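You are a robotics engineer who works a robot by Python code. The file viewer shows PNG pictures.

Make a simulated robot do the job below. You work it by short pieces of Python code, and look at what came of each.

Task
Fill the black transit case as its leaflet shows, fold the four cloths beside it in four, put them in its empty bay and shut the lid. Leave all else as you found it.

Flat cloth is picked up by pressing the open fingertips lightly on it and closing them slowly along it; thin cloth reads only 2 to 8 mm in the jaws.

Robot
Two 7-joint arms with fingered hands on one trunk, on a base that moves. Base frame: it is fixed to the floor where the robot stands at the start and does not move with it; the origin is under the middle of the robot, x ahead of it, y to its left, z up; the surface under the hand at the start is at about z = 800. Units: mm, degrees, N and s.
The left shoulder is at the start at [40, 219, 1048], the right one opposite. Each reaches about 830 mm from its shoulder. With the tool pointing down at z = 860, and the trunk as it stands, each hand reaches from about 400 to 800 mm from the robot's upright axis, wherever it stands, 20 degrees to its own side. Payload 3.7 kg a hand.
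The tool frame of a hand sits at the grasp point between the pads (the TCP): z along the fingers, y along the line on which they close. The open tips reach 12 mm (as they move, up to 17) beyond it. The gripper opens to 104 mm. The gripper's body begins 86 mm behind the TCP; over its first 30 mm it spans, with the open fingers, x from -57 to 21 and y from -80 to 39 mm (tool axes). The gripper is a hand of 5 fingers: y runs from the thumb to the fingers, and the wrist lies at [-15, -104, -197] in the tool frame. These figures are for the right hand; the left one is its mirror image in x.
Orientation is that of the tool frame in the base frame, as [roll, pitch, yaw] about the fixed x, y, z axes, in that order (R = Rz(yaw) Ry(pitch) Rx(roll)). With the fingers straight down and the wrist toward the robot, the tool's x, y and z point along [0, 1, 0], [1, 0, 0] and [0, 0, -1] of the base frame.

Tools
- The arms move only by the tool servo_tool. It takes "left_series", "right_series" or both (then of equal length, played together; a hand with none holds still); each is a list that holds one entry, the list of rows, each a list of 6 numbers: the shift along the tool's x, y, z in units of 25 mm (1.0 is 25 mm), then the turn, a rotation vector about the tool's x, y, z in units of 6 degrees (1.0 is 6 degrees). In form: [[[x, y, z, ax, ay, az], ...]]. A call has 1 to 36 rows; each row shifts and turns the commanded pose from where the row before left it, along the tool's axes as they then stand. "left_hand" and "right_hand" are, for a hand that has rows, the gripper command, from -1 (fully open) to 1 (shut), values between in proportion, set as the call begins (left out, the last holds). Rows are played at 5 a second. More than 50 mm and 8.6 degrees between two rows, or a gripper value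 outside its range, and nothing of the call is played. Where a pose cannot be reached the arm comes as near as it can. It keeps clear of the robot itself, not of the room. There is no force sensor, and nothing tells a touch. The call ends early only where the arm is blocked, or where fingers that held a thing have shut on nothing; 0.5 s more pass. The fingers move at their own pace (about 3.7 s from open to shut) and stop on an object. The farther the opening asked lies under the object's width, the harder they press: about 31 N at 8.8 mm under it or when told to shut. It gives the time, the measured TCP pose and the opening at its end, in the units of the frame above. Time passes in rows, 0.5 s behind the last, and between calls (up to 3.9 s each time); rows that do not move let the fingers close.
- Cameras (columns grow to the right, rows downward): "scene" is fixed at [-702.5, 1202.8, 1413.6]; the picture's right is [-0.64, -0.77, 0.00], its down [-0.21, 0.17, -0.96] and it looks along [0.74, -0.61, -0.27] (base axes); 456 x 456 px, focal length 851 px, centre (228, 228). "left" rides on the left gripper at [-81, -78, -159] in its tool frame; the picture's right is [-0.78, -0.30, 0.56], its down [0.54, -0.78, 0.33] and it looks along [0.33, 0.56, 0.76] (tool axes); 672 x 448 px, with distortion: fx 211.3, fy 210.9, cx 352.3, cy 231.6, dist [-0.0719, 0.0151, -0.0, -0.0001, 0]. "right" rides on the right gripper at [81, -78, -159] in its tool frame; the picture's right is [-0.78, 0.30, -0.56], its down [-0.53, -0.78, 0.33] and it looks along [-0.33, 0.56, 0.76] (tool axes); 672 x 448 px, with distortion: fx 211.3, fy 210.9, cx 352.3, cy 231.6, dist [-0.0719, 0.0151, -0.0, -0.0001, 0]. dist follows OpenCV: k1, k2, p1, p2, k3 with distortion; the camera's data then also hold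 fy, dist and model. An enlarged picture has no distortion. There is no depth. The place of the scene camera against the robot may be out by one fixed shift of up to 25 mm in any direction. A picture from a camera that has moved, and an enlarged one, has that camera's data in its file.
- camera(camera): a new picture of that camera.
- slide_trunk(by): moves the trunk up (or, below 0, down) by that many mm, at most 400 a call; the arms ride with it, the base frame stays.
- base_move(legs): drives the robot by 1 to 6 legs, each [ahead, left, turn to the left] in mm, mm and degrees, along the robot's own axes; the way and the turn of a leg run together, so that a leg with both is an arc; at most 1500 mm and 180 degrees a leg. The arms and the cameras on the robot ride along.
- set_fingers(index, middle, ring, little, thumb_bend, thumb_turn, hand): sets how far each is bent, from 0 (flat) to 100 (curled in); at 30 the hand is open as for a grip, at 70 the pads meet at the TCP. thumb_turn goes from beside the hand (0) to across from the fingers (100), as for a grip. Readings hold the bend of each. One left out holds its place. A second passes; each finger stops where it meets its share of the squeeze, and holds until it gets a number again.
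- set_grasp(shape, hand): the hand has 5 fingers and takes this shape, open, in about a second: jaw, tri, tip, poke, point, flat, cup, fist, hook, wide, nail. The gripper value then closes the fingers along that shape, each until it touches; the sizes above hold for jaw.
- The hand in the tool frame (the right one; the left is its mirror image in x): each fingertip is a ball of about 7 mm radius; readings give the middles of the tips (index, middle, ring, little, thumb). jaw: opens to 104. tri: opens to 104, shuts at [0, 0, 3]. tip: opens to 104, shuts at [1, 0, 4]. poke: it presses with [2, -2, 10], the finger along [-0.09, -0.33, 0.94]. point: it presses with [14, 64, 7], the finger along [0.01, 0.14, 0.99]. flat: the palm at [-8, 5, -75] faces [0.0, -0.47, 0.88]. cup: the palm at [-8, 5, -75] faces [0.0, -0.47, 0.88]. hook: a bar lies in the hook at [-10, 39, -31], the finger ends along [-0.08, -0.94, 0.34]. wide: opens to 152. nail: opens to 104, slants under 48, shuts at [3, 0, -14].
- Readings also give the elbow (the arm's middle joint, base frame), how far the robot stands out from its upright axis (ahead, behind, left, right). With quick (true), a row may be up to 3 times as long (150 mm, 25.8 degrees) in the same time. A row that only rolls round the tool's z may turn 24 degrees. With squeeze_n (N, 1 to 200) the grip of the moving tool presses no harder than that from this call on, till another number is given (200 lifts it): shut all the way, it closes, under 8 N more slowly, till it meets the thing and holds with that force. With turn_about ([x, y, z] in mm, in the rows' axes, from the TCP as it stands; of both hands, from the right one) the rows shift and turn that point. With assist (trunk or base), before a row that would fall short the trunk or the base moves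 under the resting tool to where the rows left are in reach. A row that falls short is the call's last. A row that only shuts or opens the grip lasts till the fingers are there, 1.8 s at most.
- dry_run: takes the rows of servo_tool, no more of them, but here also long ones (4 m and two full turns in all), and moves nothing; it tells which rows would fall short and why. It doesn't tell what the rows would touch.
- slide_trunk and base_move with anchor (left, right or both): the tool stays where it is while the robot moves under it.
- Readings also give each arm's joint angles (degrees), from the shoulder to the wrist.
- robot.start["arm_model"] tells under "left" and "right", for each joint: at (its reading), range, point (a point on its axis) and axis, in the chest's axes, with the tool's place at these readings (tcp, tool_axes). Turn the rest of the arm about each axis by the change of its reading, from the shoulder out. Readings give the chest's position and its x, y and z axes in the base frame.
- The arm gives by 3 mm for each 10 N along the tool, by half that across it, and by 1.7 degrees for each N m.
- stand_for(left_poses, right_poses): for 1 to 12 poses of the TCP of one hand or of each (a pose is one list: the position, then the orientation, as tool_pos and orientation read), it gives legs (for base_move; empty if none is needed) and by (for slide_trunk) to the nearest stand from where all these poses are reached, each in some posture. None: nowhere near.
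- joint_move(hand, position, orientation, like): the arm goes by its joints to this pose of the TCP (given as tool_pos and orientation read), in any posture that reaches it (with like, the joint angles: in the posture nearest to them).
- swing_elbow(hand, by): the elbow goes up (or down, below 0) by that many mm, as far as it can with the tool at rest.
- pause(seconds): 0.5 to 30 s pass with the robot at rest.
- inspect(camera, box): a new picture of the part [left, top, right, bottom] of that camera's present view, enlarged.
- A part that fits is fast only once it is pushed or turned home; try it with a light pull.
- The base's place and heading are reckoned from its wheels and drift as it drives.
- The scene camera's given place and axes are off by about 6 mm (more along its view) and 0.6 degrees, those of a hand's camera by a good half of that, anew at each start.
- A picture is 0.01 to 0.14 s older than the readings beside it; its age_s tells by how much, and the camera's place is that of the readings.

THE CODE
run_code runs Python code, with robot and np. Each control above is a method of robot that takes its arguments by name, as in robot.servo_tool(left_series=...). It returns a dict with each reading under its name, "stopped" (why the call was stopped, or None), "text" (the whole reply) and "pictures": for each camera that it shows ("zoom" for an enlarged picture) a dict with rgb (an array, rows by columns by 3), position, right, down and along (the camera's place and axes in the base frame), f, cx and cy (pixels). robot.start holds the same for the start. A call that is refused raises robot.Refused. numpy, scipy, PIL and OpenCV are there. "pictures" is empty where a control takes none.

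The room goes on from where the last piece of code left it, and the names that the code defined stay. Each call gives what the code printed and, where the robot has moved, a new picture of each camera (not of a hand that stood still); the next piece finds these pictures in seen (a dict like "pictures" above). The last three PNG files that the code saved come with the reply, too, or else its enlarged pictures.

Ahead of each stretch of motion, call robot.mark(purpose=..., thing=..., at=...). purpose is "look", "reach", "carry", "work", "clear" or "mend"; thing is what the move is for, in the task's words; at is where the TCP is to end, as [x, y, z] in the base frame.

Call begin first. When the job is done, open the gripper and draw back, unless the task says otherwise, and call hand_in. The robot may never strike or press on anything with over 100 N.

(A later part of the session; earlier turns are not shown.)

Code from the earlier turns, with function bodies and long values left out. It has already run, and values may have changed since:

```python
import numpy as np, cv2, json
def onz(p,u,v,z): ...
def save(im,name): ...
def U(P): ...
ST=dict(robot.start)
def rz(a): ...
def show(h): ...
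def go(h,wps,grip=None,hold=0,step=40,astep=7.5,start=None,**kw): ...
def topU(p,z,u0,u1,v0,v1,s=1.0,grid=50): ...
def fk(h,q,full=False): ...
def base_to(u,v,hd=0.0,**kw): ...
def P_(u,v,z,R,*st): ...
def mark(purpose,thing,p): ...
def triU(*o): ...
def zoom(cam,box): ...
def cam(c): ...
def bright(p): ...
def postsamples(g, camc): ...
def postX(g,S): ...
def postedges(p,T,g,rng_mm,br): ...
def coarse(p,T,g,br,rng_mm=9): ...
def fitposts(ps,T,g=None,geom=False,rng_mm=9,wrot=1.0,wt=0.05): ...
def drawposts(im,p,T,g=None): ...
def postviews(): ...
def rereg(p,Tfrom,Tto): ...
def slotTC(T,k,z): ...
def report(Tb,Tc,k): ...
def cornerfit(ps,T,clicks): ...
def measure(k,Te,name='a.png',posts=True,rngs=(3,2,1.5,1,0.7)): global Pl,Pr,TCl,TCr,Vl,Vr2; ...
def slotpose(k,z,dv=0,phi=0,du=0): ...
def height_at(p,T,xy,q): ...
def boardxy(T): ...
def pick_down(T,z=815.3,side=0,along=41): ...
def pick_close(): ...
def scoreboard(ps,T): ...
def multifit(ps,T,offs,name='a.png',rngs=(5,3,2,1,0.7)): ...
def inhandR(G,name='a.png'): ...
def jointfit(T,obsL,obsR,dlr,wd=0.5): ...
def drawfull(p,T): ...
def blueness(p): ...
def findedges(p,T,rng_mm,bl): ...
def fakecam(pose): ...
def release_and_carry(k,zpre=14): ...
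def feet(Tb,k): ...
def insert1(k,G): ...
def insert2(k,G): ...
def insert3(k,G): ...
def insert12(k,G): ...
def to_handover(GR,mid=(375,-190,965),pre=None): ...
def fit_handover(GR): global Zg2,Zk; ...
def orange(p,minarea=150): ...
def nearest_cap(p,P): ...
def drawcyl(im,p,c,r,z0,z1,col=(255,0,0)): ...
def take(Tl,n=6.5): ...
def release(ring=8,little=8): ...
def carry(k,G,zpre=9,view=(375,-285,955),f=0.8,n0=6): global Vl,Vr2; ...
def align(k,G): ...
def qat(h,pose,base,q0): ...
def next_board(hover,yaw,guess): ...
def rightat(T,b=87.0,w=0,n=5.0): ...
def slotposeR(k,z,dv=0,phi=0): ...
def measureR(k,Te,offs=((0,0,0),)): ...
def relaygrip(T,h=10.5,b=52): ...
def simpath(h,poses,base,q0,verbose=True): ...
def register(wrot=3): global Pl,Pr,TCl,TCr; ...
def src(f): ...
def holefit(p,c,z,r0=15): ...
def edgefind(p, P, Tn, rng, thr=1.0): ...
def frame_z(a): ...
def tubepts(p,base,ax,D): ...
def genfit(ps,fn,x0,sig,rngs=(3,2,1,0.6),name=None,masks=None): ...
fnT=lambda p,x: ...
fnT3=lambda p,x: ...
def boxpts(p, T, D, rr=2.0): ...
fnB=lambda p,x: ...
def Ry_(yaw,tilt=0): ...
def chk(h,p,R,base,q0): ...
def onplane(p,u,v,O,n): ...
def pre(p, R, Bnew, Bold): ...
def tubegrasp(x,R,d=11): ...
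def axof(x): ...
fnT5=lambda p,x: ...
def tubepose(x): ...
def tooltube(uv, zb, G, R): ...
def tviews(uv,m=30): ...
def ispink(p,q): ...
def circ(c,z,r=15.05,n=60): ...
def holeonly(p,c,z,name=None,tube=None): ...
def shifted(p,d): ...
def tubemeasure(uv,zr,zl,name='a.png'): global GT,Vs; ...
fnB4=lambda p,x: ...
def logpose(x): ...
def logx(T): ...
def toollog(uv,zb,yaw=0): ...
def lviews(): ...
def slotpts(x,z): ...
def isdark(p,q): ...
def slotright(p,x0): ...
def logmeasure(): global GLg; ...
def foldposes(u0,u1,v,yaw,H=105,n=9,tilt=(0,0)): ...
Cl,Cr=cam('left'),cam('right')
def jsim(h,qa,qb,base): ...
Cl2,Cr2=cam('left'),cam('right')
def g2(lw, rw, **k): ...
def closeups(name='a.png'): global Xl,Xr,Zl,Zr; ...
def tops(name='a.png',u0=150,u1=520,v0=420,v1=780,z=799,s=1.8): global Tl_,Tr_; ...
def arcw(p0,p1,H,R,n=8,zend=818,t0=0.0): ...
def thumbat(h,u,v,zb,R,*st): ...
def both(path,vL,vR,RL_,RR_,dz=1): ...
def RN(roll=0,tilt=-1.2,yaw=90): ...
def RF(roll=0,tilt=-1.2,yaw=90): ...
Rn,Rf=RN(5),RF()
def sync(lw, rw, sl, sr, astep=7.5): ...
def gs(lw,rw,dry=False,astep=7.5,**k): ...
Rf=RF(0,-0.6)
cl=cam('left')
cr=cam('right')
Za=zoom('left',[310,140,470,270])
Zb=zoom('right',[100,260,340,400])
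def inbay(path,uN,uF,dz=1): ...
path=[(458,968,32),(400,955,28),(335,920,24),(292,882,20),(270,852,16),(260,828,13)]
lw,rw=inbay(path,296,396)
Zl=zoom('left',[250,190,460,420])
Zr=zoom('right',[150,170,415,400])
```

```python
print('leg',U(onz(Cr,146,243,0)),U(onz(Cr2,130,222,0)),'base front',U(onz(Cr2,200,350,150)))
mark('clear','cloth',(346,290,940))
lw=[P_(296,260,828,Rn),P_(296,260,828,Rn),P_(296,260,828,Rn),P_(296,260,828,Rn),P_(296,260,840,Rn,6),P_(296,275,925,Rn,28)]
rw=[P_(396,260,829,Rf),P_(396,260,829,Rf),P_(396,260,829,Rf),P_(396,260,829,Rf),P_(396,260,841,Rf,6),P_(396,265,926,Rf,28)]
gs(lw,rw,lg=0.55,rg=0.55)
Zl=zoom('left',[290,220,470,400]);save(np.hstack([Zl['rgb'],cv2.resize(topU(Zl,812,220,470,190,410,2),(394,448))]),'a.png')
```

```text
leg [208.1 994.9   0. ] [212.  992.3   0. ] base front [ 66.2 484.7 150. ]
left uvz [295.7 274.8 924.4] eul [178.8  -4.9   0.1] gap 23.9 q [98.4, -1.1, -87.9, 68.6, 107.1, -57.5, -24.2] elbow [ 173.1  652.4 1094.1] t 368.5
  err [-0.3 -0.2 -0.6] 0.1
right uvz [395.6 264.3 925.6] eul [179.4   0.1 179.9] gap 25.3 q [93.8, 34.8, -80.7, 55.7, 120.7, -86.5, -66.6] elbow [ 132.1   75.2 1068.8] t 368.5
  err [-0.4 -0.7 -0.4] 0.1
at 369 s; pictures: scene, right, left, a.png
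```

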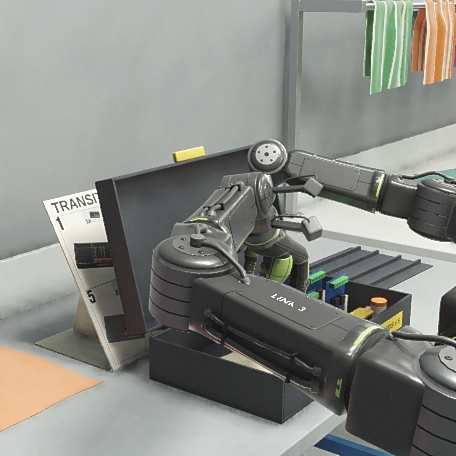

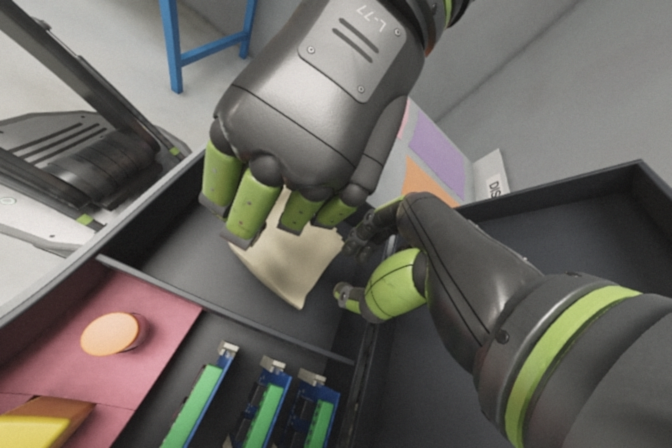

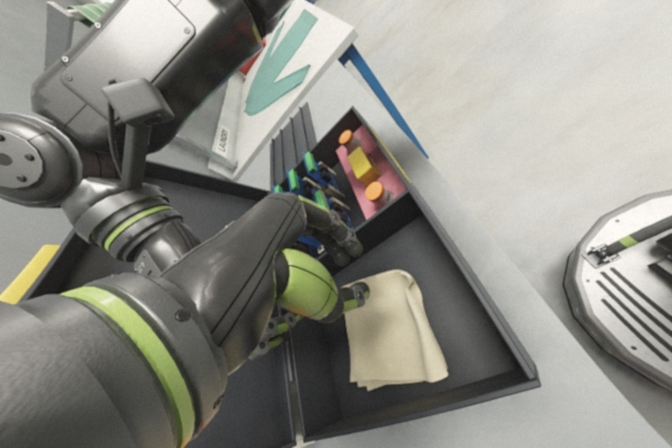

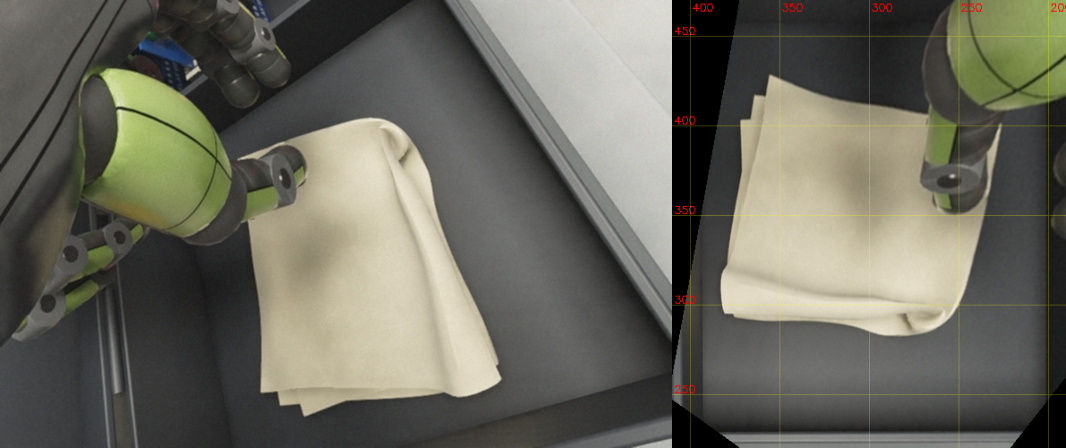

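```python
ql=ST['left_joint angles'];qr=ST['right_joint angles']
def elb(h,q,base): P=fk(h,q,True)[2];return [(rz(base[2])@P[i]+[base[0],base[1],base[3]]).round(0) for i in (3,5)]
for base in [(-40,640,0,1047),(-50,680,0,1047)]:
  for nm,pr_,pl_,Rr_,Rl_ in [('pinch',(657,495,811),(657,712,811),Ry_(-20),Ry_(-20)),('up',(640,520,965),(640,737,965),Ry_(-20),Ry_(-20)),('laid',(355,520,820),(355,737,820),Ry_(10),Ry_(-15)),('2nd',(460,628,812),(362,628,812),Rf,Rn)]:
    a=chk('right',pr_,Rr_,base,[93,30,-100,90,60,-56,55]);c=chk('left',pl_,Rl_,base,[97,37,-105,95,63,-52,55])
    print(base[:2],nm,'R',a,elb('right',a[1],base),'L',c)
for v,z in ((470,965),(260,828)): print(chk('left',(296,v,z),Rn,(-110,455,0,1047),ql),chk('right',(396,v,z),Rf,(-110,455,0,1047),qr))
# leaflet's left edge from earlier pictures
print(U(onz(Cl2,401,42,800)),U(onz(Cl2,355,41,800)),triU((Cl,193,120),(Cr,503,104)))
```

```text
(-40, 640) pinch R (np.float64(38.0), array([ 89.,  15., -96.,  53.,  59., -66.,  67.])) [array([ 311.,  356., 1040.]), array([ 554.,  519., 1013.])] L (np.float64(36.0), array([ 89.,  13., -98.,  48.,  83., -48.,  20.]))
(-40, 640) up R (np.float64(36.0), array([104.,  13., -95.,  54.,  70., -79.,  62.])) [array([ 304.,  366., 1121.]), array([ 536.,  542., 1159.])] L (np.float64(41.0), array([104.,  18., -95.,  53.,  91., -62.,  17.]))
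(-40, 640) laid R (np.float64(8.0), array([  93.,   48., -101.,  136.,   48.,  -77.,   85.])) [array([ 226.,  196., 1055.]), array([ 256.,  485., 1015.])] L (np.float64(9.0), array([  96.,   45., -104.,  135.,   49.,  -73.,   84.]))
(-40, 640) 2nd R (np.float64(50.0), array([ 85.,  27., -89.,  82., 110., -58., -43.])) [array([ 290.,  292., 1022.]), array([ 474.,  521., 1011.])] L (np.float64(34.0), array([  95.,   33., -103.,  110.,   96.,  -40.,  -18.]))
(-50, 680) pinch R (np.float64(41.0), array([ 89.,  18., -96.,  51.,  61., -63.,  62.])) [array([ 297.,  379., 1040.]), array([ 553.,  521., 1013.])] L (np.float64(27.0), array([ 88.,   4., -96.,  37.,  84., -49.,  17.]))
(-50, 680) up R (np.float64(38.0), array([104.,  17., -95.,  52.,  70., -77.,  58.])) [array([ 290.,  385., 1120.]), array([ 538.,  535., 1163.])] L (np.float64(33.0), array([103.,  11., -94.,  45.,  91., -62.,  16.]))
(-50, 680) laid R (np.float64(8.0), array([  93.,   56., -100.,  136.,   49.,  -72.,   77.])) [array([ 183.,  207., 1053.]), array([ 253.,  490., 1020.])] L (np.float64(14.0), array([  96.,   36., -103.,  130.,   50.,  -75.,   88.]))
(-50, 680) 2nd R (np.float64(50.0), array([ 84.,  31., -88.,  81., 112., -61., -48.])) [array([ 270.,  312., 1018.]), array([ 474.,  524., 1007.])] L (np.float64(39.0), array([  94.,   25., -102.,  105.,   96.,  -40.,  -15.]))
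(np.float64(36.0), array([101.,  37., -83., 108., 111., -63., -20.])) (np.float64(42.0), array([ 98.,  20., -80.,  74., 115., -73., -36.]))
(np.float64(24.0), array([ 92.,   1., -96.,  86.,  91., -45.,  -7.])) (np.float64(43.0), array([ 81.,  48., -81.,  82., 116., -72., -62.]))
[527.9 412.1 800. ] [691.4 413.8 800. ] (array([ 694.9,  416.8, 1059.3]), [5.1, 5.1])
at 369 s; pictures: none, as the robot has not moved
```

```python
mark('reach','cloth',(657,604,811))
Ro=Ry_(-20,-1.1)
lw=[P_(296,400,950,RN(3,-1,75),36),P_(310,500,955,Ry_(-45),30),P_(317,538,955,Ro,30)]
rw=[P_(385,268,945,RF(0,-1,55),36),P_(340,290,955,Ry_(15),30),P_(317,313,955,Ro,30)]
gs(lw,rw,dry=True,astep=8.3);gs(lw,rw,lg=0.1,rg=0.1,astep=8.3)
base_to(-50,685,0);CMD={};show('left');show('right')
tops('a.png',480,830,390,790,799,1.6)
```

```text
15 every row is in reach
left uvz [316.4 537.9 954.6] eul [179.    0.   70.1] gap 46.5 q [116.0, 37.5, -102.1, 109.8, 79.1, -64.0, 57.7] elbow [  97.   856.1 1158. ] t 372.7
  err [-0.6 -0.1 -0.4] 0.1
right uvz [316.6 314.4 954.6] eul [178.8   0.1  69.9] gap 47.2 q [113.8, 37.3, -98.6, 111.8, 71.4, -91.1, 93.2] elbow [ 103.4   63.9 1150.9] t 372.7
  err [-0.4  1.4 -0.4] 0.2
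None [-209.8, 649.4, 14.0] [-46.5 680.9   0. ] [560.0, 400.0, 470.0, 460.0] [-205.9, 652.1, 1046.1]
left uvz [453.  760.9 953.9] eul [179.1   0.1  69.9] gap 46.5 q [115.9, 37.5, -102.1, 109.7, 79.2, -64.0, 57.5] elbow [ 233.9 1078.6 1158.1] t 375.0
right uvz [452.9 536.8 954.7] eul [178.8   0.2  69.7] gap 47.2 q [113.8, 37.3, -98.6, 111.7, 71.5, -91.0, 93.0] elbow [ 238.   285.9 1151. ] t 375.0
at 375 s; pictures: scene, right, left, a.png
```

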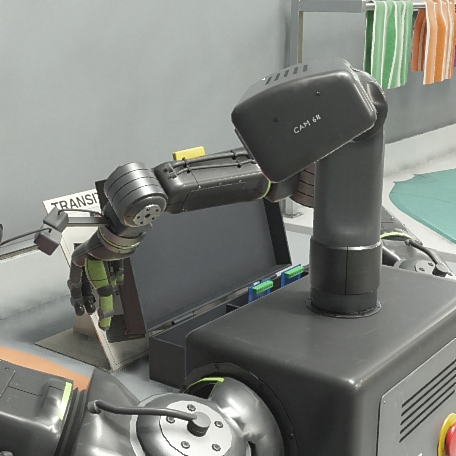

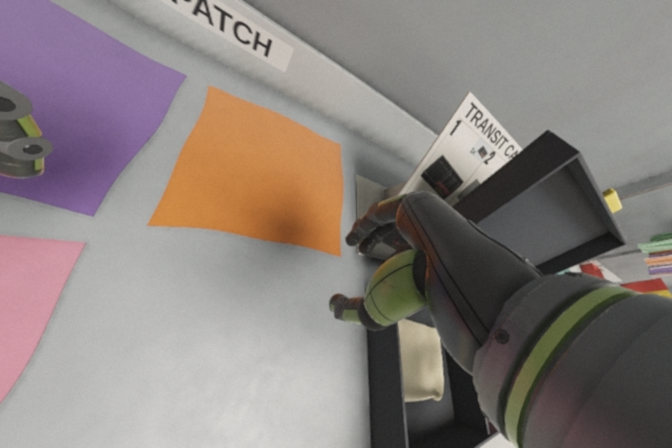

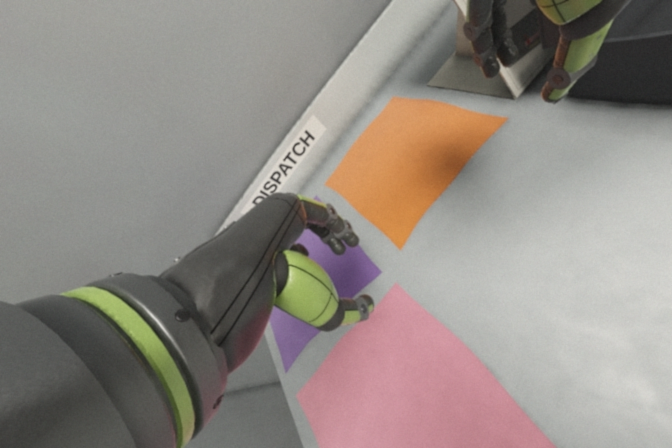

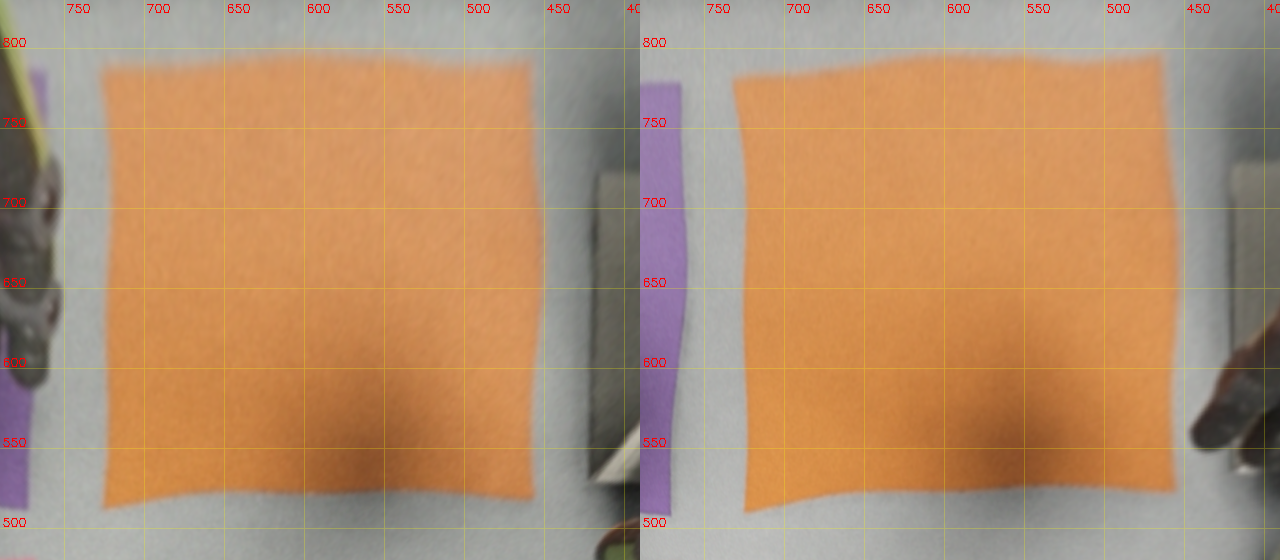

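```python
RLo,RRo=Ry_(-24,-0.9),Ry_(-20,-0.9)
pL=np.array([649.5,698.]);pR=np.array([657.,490.])
lw=[P_(590,735,880,RLo,34),P_(645,704,826,RLo,24)]
rw=[P_(595,522,880,RRo,34),P_(652,497,826,RRo,24)]
gs(lw,rw,dry=True);gs(lw,rw)
Za=zoom('left',[380,0,672,200]);save(Za['rgb'],'b.png')
tops('a.png',480,830,390,790,799,1.6)
```

```text
9 every row is in reach
left uvz [645.5 702.9 826.5] eul [178.9  -0.1  66.3] gap 46.5 q [92.1, 9.0, -100.8, 49.3, 84.9, -47.1, 21.8] elbow [ 311.5  931.2 1055.1] t 377.7
  err [ 0.5 -1.1  0.5] 0.4
right uvz [651.8 495.7 826.3] eul [178.8   0.1  69.8] gap 47.2 q [93.6, 21.9, -102.5, 59.5, 63.1, -63.7, 67.7] elbow [ 296.6  362.9 1061.1] t 377.7
  err [-0.2 -1.3  0.3] 0.4
at 378 s; pictures: scene, right, left, b.png, a.png
```

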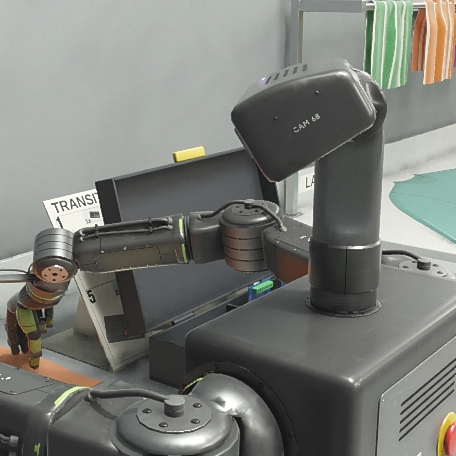

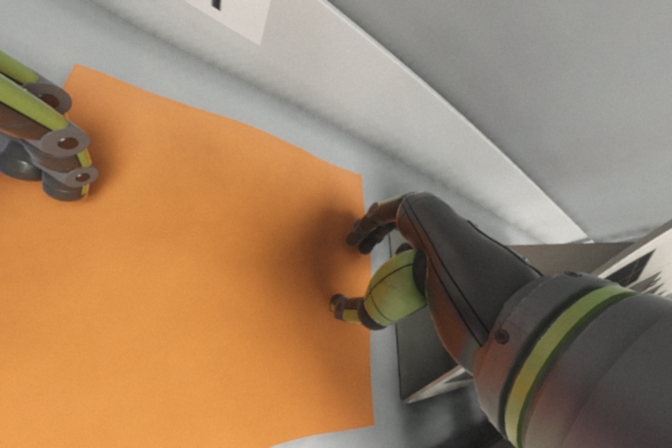

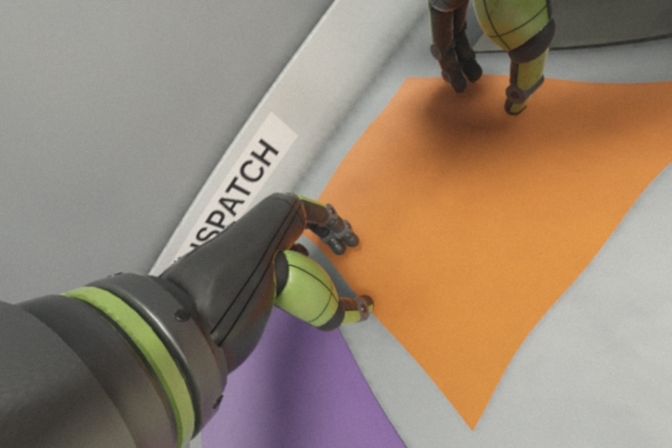

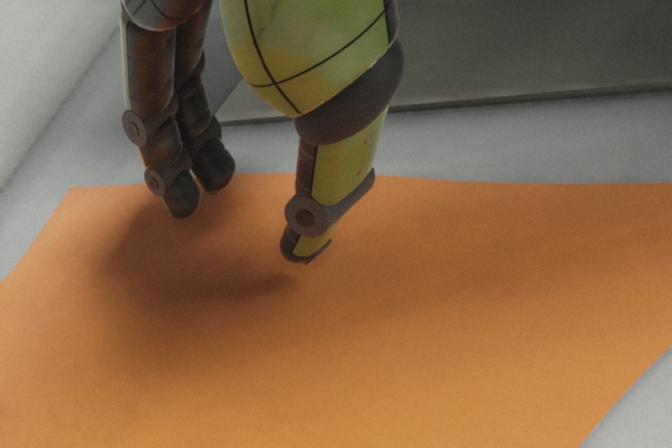

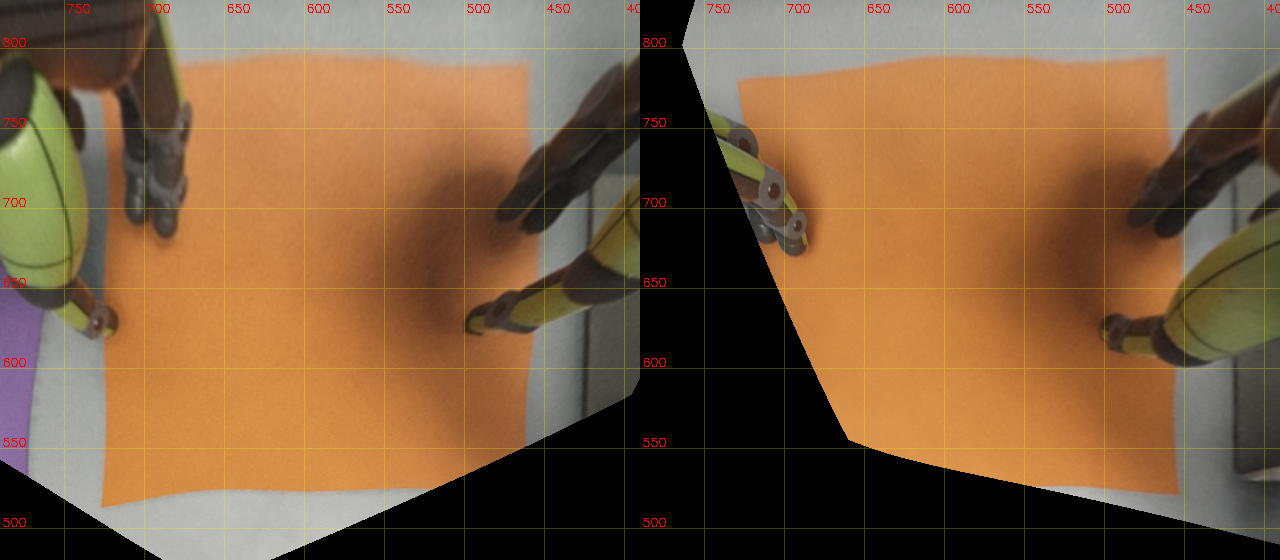

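```python
pL=np.array([654,698.5]);pR=np.array([658.5,491.])
gs([P_(*pL,814,RLo,12),P_(*pL,809,RLo,3)],[P_(*pR,814,RRo,12),P_(*pR,809,RRo,3)])
print(ST['left_fingertips'],ST['right_fingertips'])
```

```text
left uvz [654.1 697.9 810.7] eul [178.9  -0.1  66.2] gap 46.6 q [89.5, 5.7, -99.7, 42.7, 85.7, -46.0, 17.9] elbow [ 313.2  913.4 1041.1] t 379.0
  err [ 0.1 -0.6  1.7] 0.3
right uvz [658.5 490.1 812.2] eul [178.9   0.1  69.8] gap 47.5 q [91.6, 21.0, -102.2, 56.1, 62.9, -61.6, 66.1] elbow [ 298.7  366.6 1051.1] t 379.0
  err [ 0.  -0.9  3.2] 0.3
[[-8.9, 30.5, 4.7], [9.4, 30.4, 4.5], [25.3, -7.1, -56.4], [35.8, -7.5, -62.2], [-0.2, -31.4, 3.1]] [[7.7, 31.2, 4.0], [-9.1, 31.5, 3.3], [-25.3, -7.5, -54.9], [-35.5, -7.6, -61.6], [-0.9, -31.2, 2.7]]
at 379 s; pictures: scene, right, left
```

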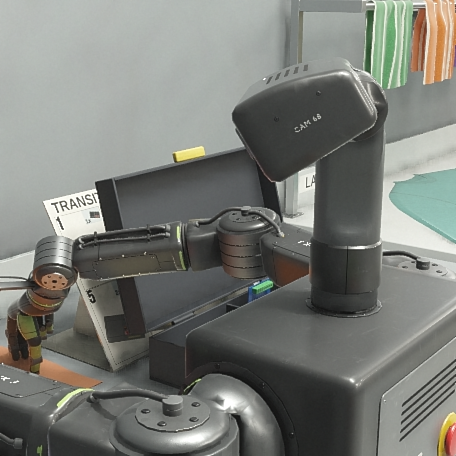

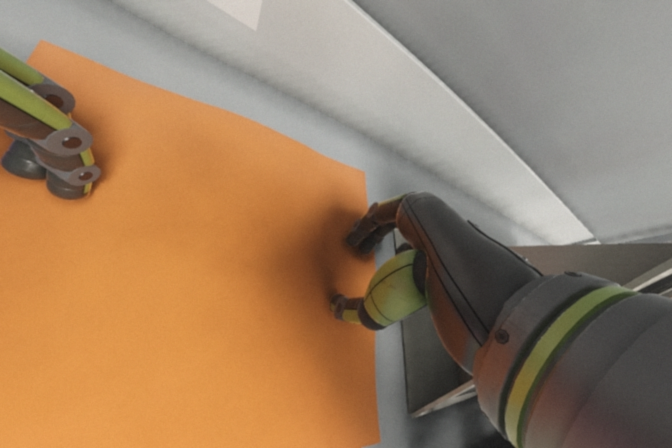

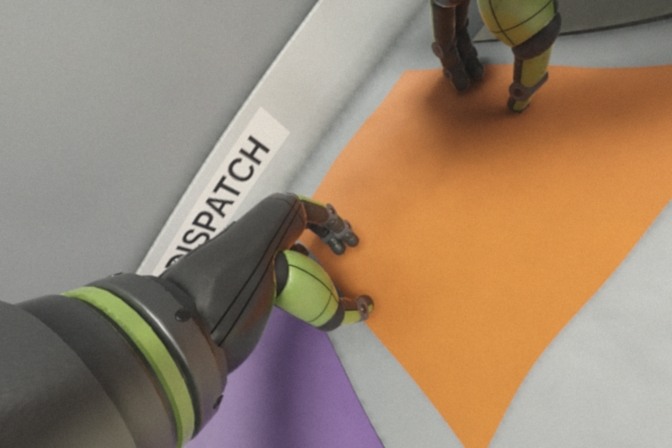

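```python
g2([P_(*pL,809.3,RLo)],[P_(*pR,811,RRo)],lg=1,rg=1,hold=9,squeeze_n=28)
print(ST['left_finger_gap'],ST['left_fingertips'],ST['right_finger_gap'],ST['right_fingertips'])
Zl=zoom('left',[290,200,430,340]);Zr=zoom('right',[270,200,415,340]);save(np.hstack([Zl['rgb'],Zr['rgb']]),'a.png')
```

```text
left uvz [654.3 697.  811.4] eul [178.8  -0.1  66.2] gap 0.0 q [89.6, 5.6, -99.7, 42.7, 85.7, -46.1, 17.9] elbow [ 312.9  912.3 1041. ] t 381.4
  err [ 0.3 -1.5  2.1] 0.4
right uvz [657.7 490.6 812.8] eul [179.   -0.   69.8] gap 0.0 q [91.7, 21.1, -102.1, 56.2, 63.0, -61.8, 66.0] elbow [ 298.7  366.7 1051.9] t 381.4
  err [-0.8 -0.4  1.8] 0.2
0.0 [[-10.4, -0.5, 2.6], [6.9, 1.5, 4.9], [24.3, -6.9, -56.9], [38.2, -7.7, -63.0], [-0.2, -11.3, 4.4]] 0.0 [[9.2, 3.3, 4.2], [-8.2, 0.8, 5.0], [-25.3, -7.5, -54.9], [-35.5, -7.6, -61.6], [1.7, -5.4, 4.0]]
at 382 s; pictures: scene, right, left, a.png
```

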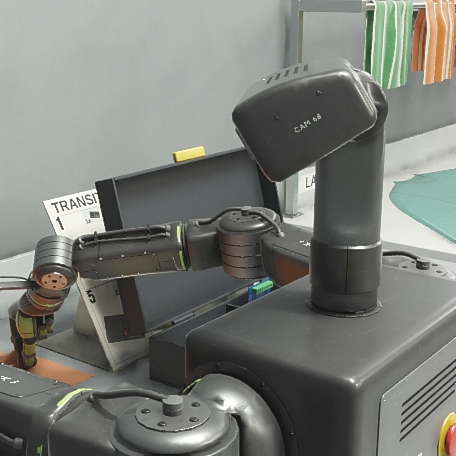

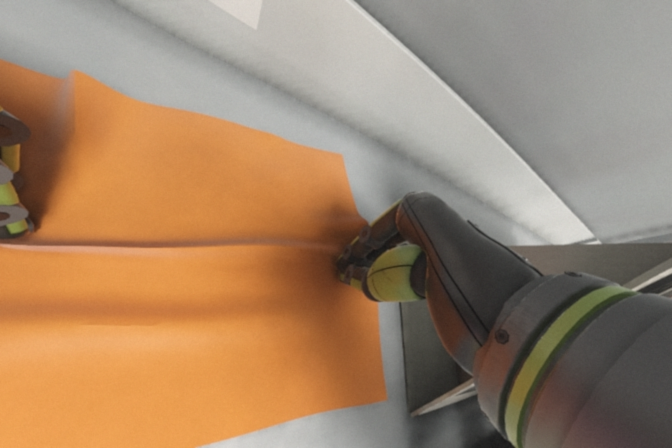

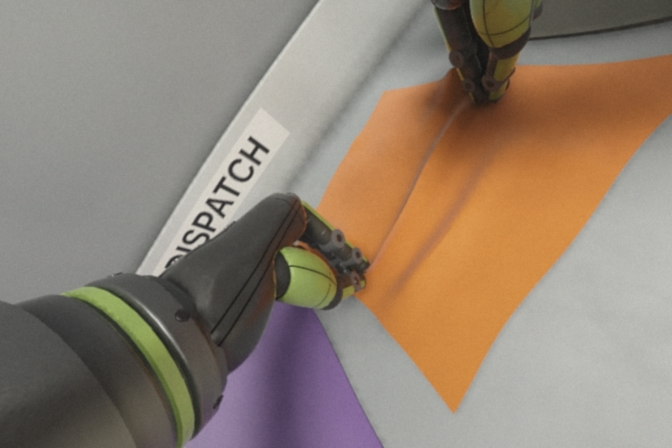

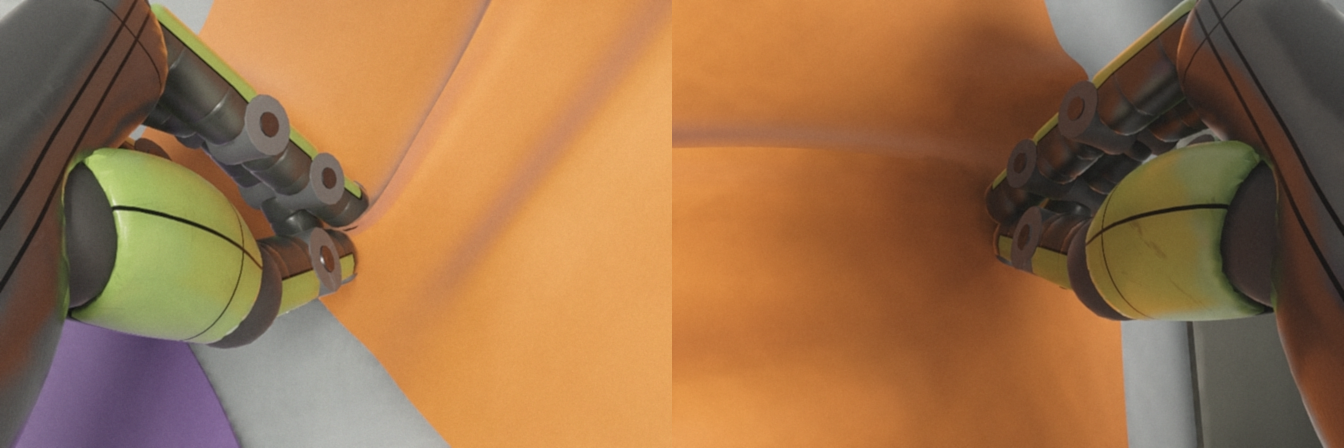

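```python
Za=zoom('left',[425,55,535,130]);Zb=zoom('right',[0,170,110,280]);save(np.hstack([Za['rgb'],Zb['rgb']]),'a.png');tops('b.png',480,830,390,790,799,1.6)
```

```text
at 382 s; pictures: a.png, b.png
```

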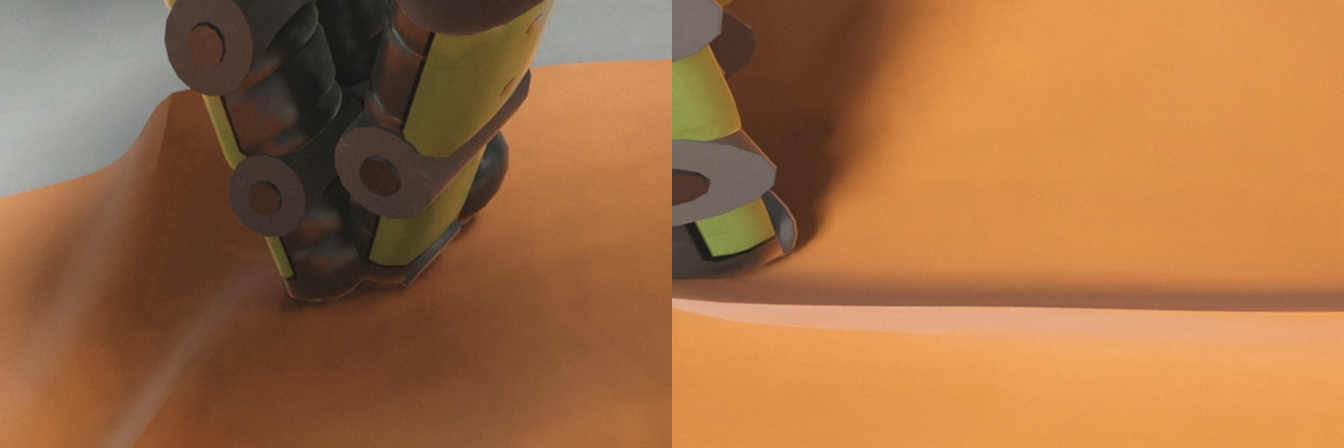

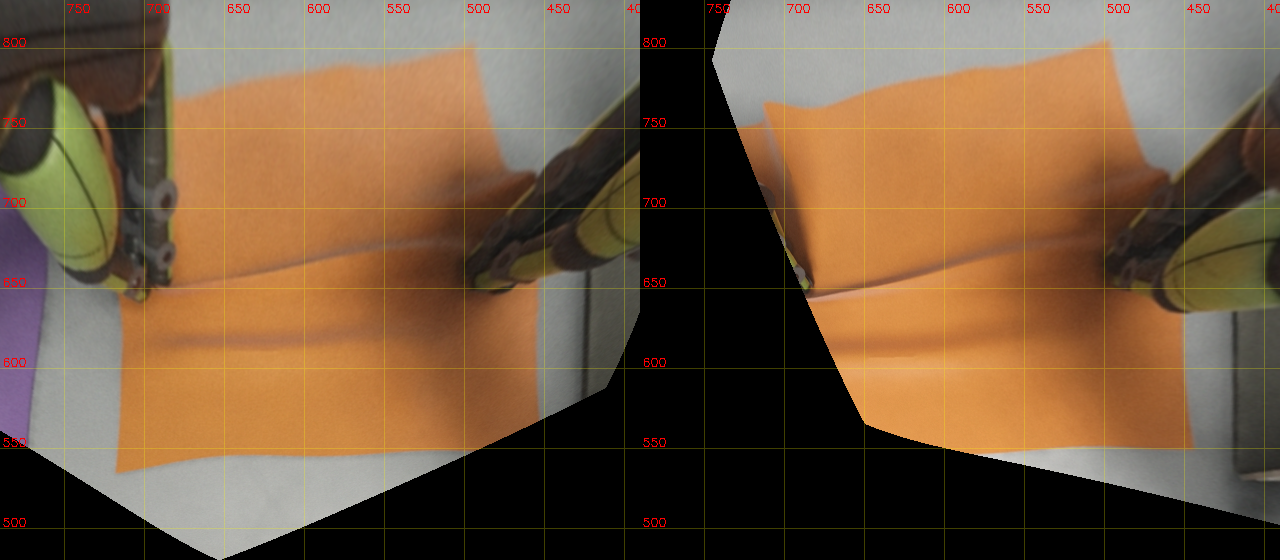

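```python
def g1(h,wps,hold=0,grip=None,astep=7.5,**k):
    r=go(h,wps,grip=grip,hold=hold,astep=astep,start=CMD.get(h),**k);CMD[h]=tuple(wps[-1][:2]);return r
mark('mend','cloth',(658.5,491,810))
RRo2=Ry_(-20,0.3)
g1('right',[P_(*pR,811,RRo)]*8+[P_(*pR,809.8,RRo2)],grip=0.08)
print(ST['right_finger_gap'],ST['right_fingertips'])
Za=zoom('left',[425,55,535,130]);Zr=zoom('right',[270,200,415,340]);save(np.hstack([Za['rgb'],Zr['rgb']]),'a.png');tops('b.png',480,830,390,790,799,1.6)
```

```text
right uvz [658.7 490.2 812.2] eul [-179.8   -0.2   69.8] gap 46.8 q [91.4, 20.5, -101.4, 54.2, 64.6, -61.9, 64.0] elbow [ 299.4  370.6 1050.1] t 384.6
  err [ 0.2 -0.8  2.4] 0.3
46.8 [[9.6, 31.2, 4.4], [-8.9, 30.0, 3.5], [-25.3, -7.5, -54.9], [-35.5, -7.6, -61.6], [-1.6, -31.5, 4.3]]
at 385 s; pictures: scene, right, a.png, b.png
```

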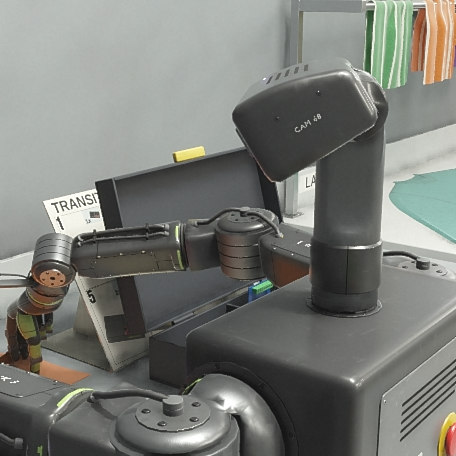

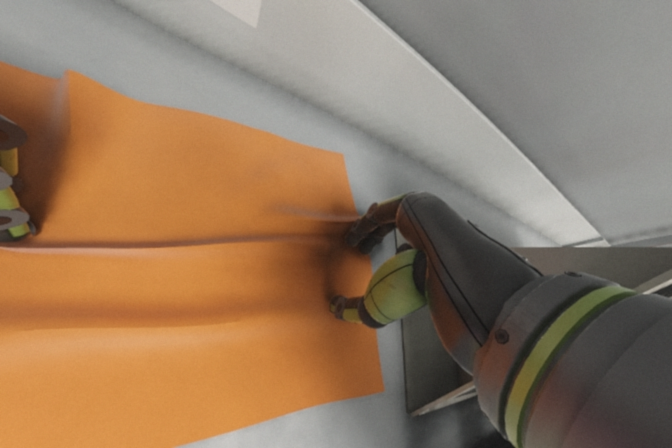

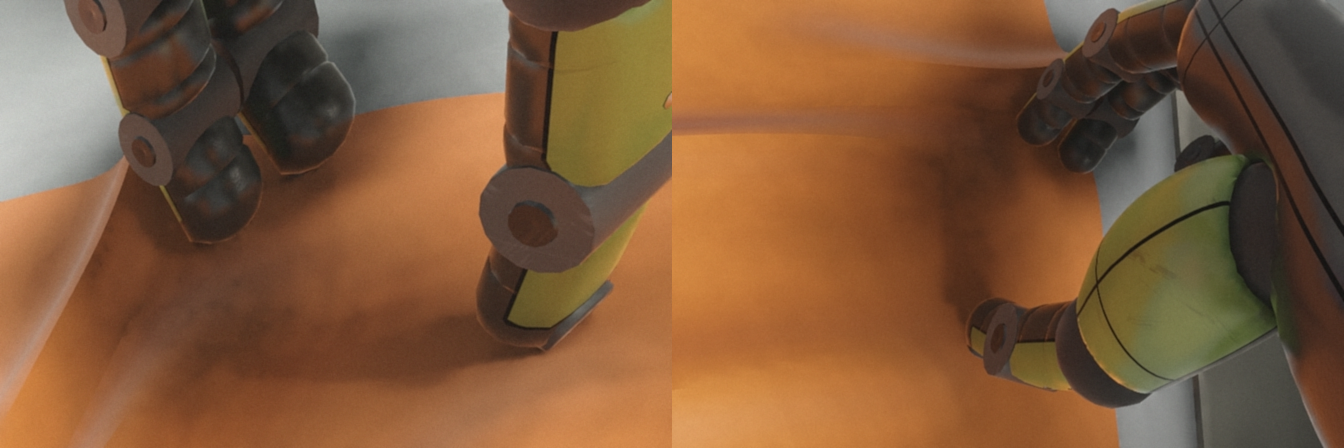

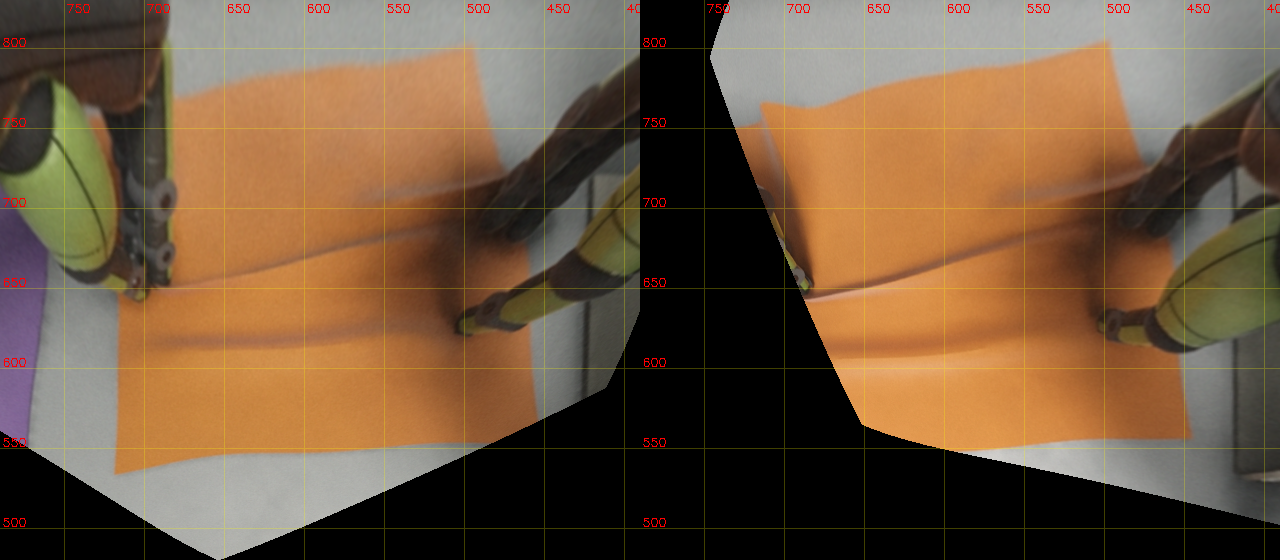

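```python
RRo3=Ry_(-20,-0.1)
g1('right',[P_(pR[0]-34,pR[1]-1,809.8,RRo3,8),P_(pR[0]-33,pR[1],824,RRo3,8),P_(pR[0]-2,pR[1]+1,826,RRo3,16)])
tops('b.png',480,830,390,790,799,1.6)
```

```text
right uvz [655.8 491.5 826.9] eul [-179.9   -0.1   69.9] gap 47.5 q [93.2, 21.2, -101.6, 56.2, 65.3, -63.4, 64.3] elbow [ 297.3  366.  1059.2] t 386.8
  err [-0.7 -0.5  0.9] 0.2
at 387 s; pictures: scene, right, b.png
```

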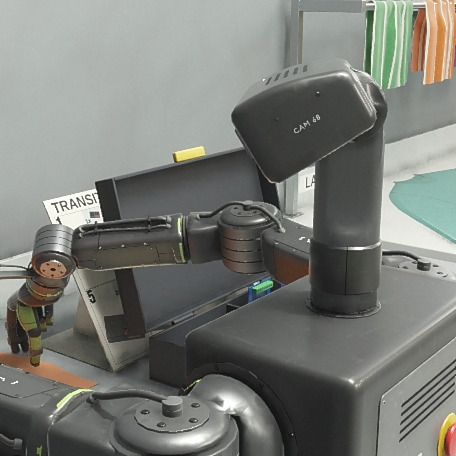

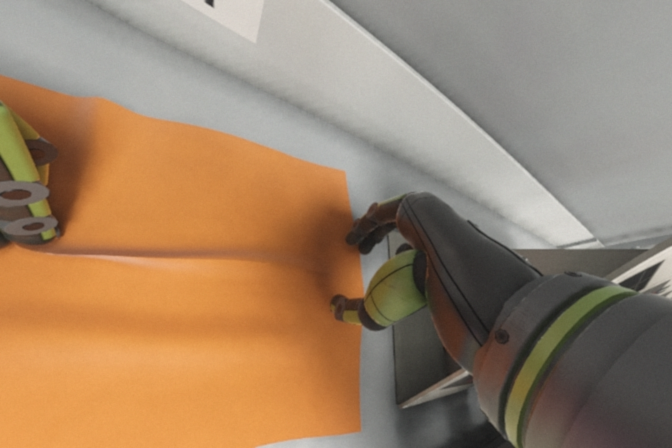

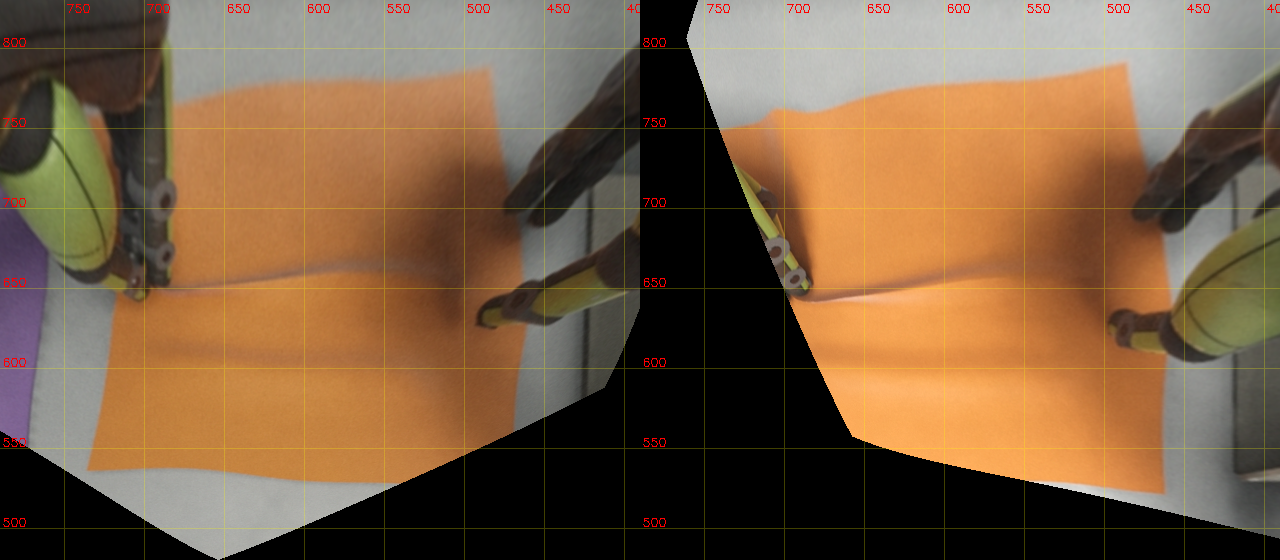

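```python
pR=np.array([657.5,496.])
g1('right',[P_(*pR,814,RRo3,13),P_(*pR,809.4,RRo3,2.5)])
g1('right',[P_(*pR,809.4,RRo3)],hold=9,grip=1,squeeze_n=30)
print(ST['right_finger_gap'],ST['right_fingertips'])
Za=zoom('left',[425,55,535,130]);Zr=zoom('right',[270,200,415,340]);save(np.hstack([Za['rgb'],Zr['rgb']]),'a.png')
```

```text
right uvz [657.5 495.5 812. ] eul [179.7  -0.2  69.9] gap 47.7 q [91.6, 20.4, -101.8, 55.4, 63.8, -62.0, 65.4] elbow [ 299.6  370.5 1050.9] t 387.8
  err [-0.  -0.5  2.6] 0.3
right uvz [657.6 494.9 812.4] eul [179.8  -0.2  69.9] gap 0.0 q [92.3, 20.1, -103.6, 55.1, 65.3, -61.3, 65.5] elbow [ 299.6  371.3 1055.1] t 392.2
  err [ 0.1 -1.1  3. ] 0.2
0.0 [[9.0, -1.2, 3.3], [-9.4, 1.7, 4.0], [-24.6, -3.7, -66.3], [-36.9, -6.5, -71.3], [1.0, -9.5, 4.8]]
at 392 s; pictures: scene, right, a.png
```

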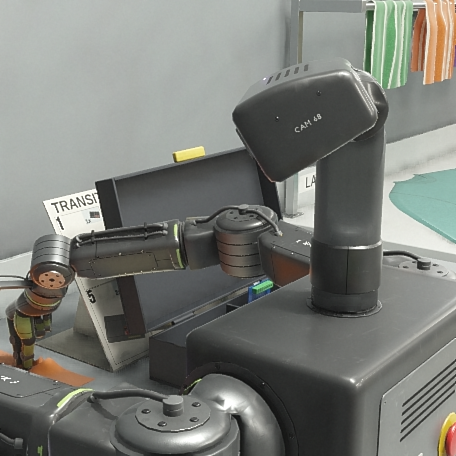

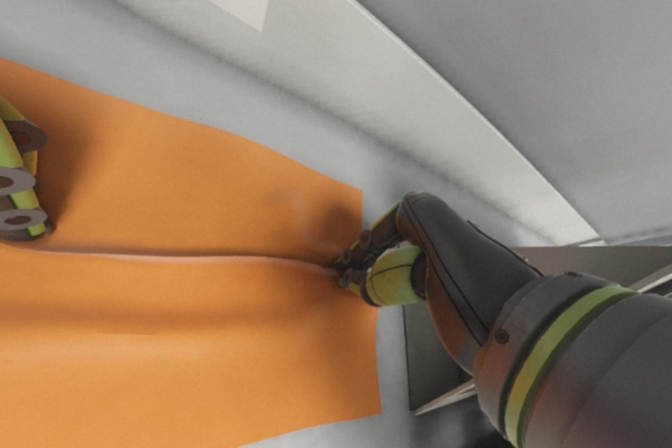

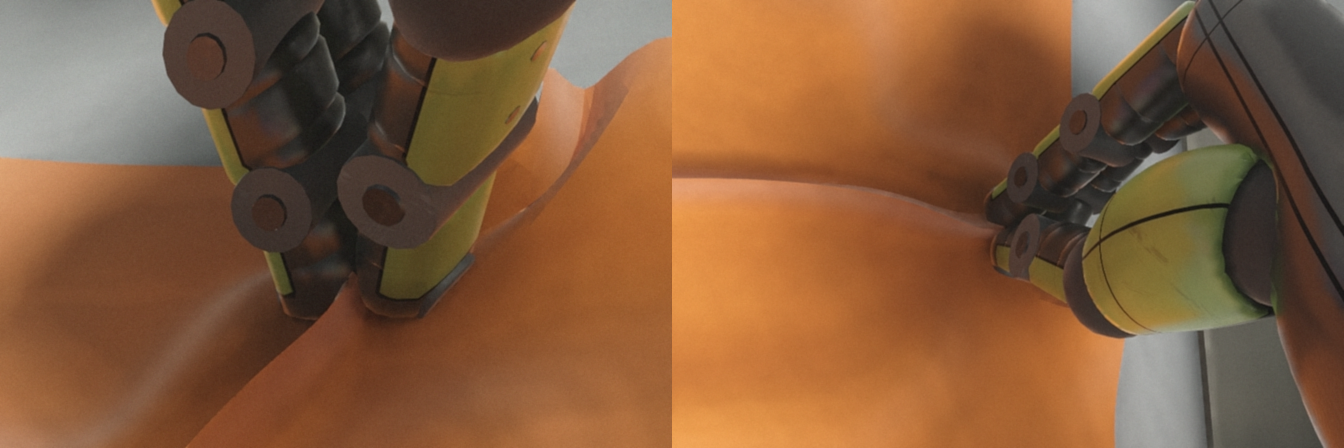

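```python
mark('work','cloth',(355,630,820))
gs([P_(pL[0],pL[1]+1,824,RLo,7),P_(pL[0]-6,pL[1]+14,852,RLo,16)],[P_(pR[0],pR[1]+1,825,RRo3,7),P_(pR[0]-9,pR[1]+14,853,RRo3,16)])
print(ST['left_fingertips'],ST['right_fingertips'])
Zl=zoom('left',[290,200,430,340]);Zr=zoom('right',[270,200,415,340]);save(np.hstack([Zl['rgb'],Zr['rgb']]),'a.png')
```

```text
left uvz [648.1 712.6 852.2] eul [179.   -0.1  65.8] gap 0.0 q [94.5, 9.9, -100.3, 48.9, 87.9, -49.1, 18.9] elbow [ 310.8  935.6 1068. ] t 393.9
  err [0.1 0.1 0.2] 0.2
right uvz [648.1 508.8 853.3] eul [179.9  -0.1  69.8] gap 0.0 q [96.3, 20.8, -101.9, 59.4, 66.2, -66.6, 66.5] elbow [ 298.1  369.  1076. ] t 393.9
  err [-0.4 -1.2  0.3] 0.2
[[-9.3, -0.3, 3.2], [8.9, 0.5, 4.1], [25.6, -5.5, -66.1], [37.0, -5.0, -70.6], [0.3, -9.0, 2.9]] [[9.0, -1.2, 3.3], [-9.4, 1.7, 4.0], [-24.6, -3.7, -66.3], [-36.9, -6.5, -71.3], [1.0, -9.5, 4.8]]
at 394 s; pictures: scene, right, left, a.png
```

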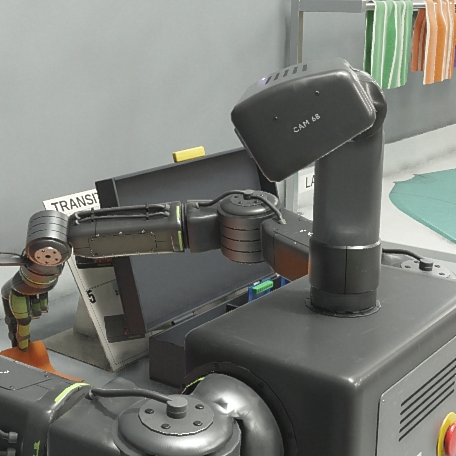

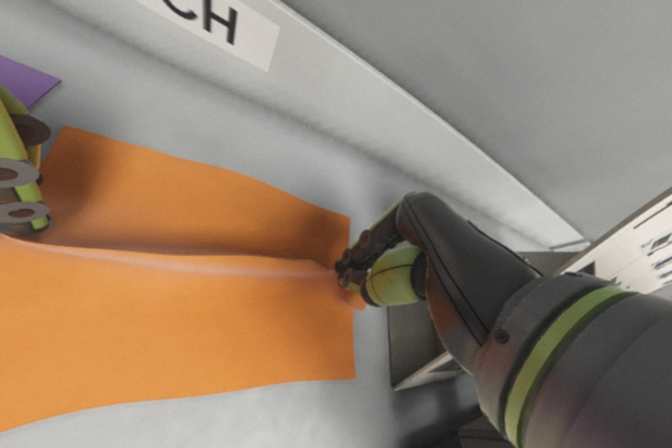

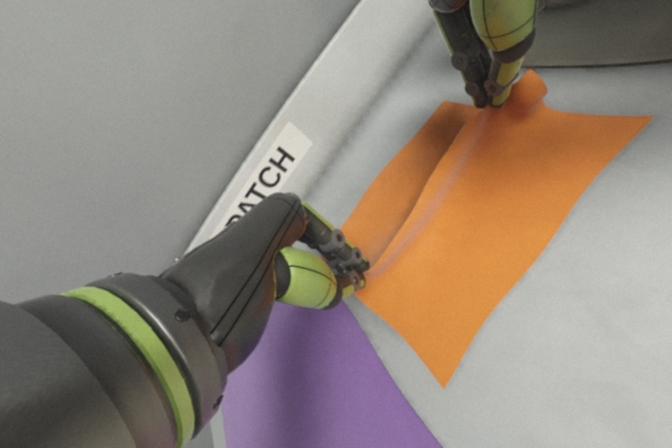

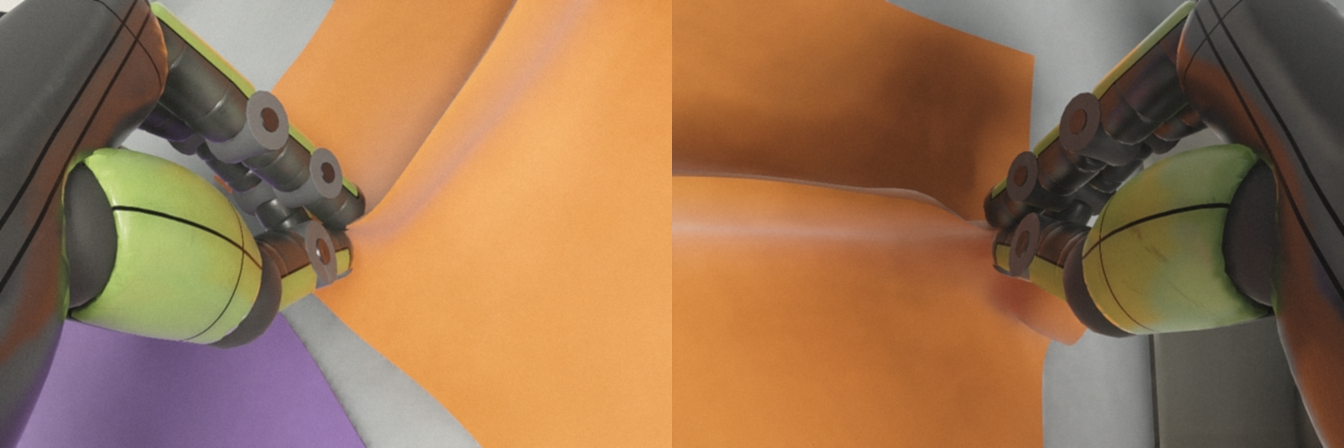

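```python
vL,vR=737,532
lw,rw=both([(630,905,24),(605,958,24)],vL,vR,RLo,RRo3)
lw[0]=P_(630,728,905,RLo,24);rw[0]=P_(630,523,906,RRo3,24)
gs(lw,rw,hold=1)
cl,cr=cam('left'),cam('right')
```

```text
left uvz [605.2 737.1 958.5] eul [179.1  -0.1  66. ] gap 0.0 q [106.4, 19.4, -98.3, 65.2, 89.9, -58.8, 24.9] elbow [ 289.8  988.4 1131.2] t 396.2
  err [0.2 0.1 0.5] 0.1
right uvz [605.1 531.4 959.3] eul [-180.    -0.2   69.8] gap 0.0 q [107.4, 23.3, -98.6, 70.1, 71.3, -79.0, 68.7] elbow [ 281.1  355.4 1134.2] t 396.2
  err [ 0.1 -0.6  0.3] 0.3
at 396 s; pictures: scene, right, left
```

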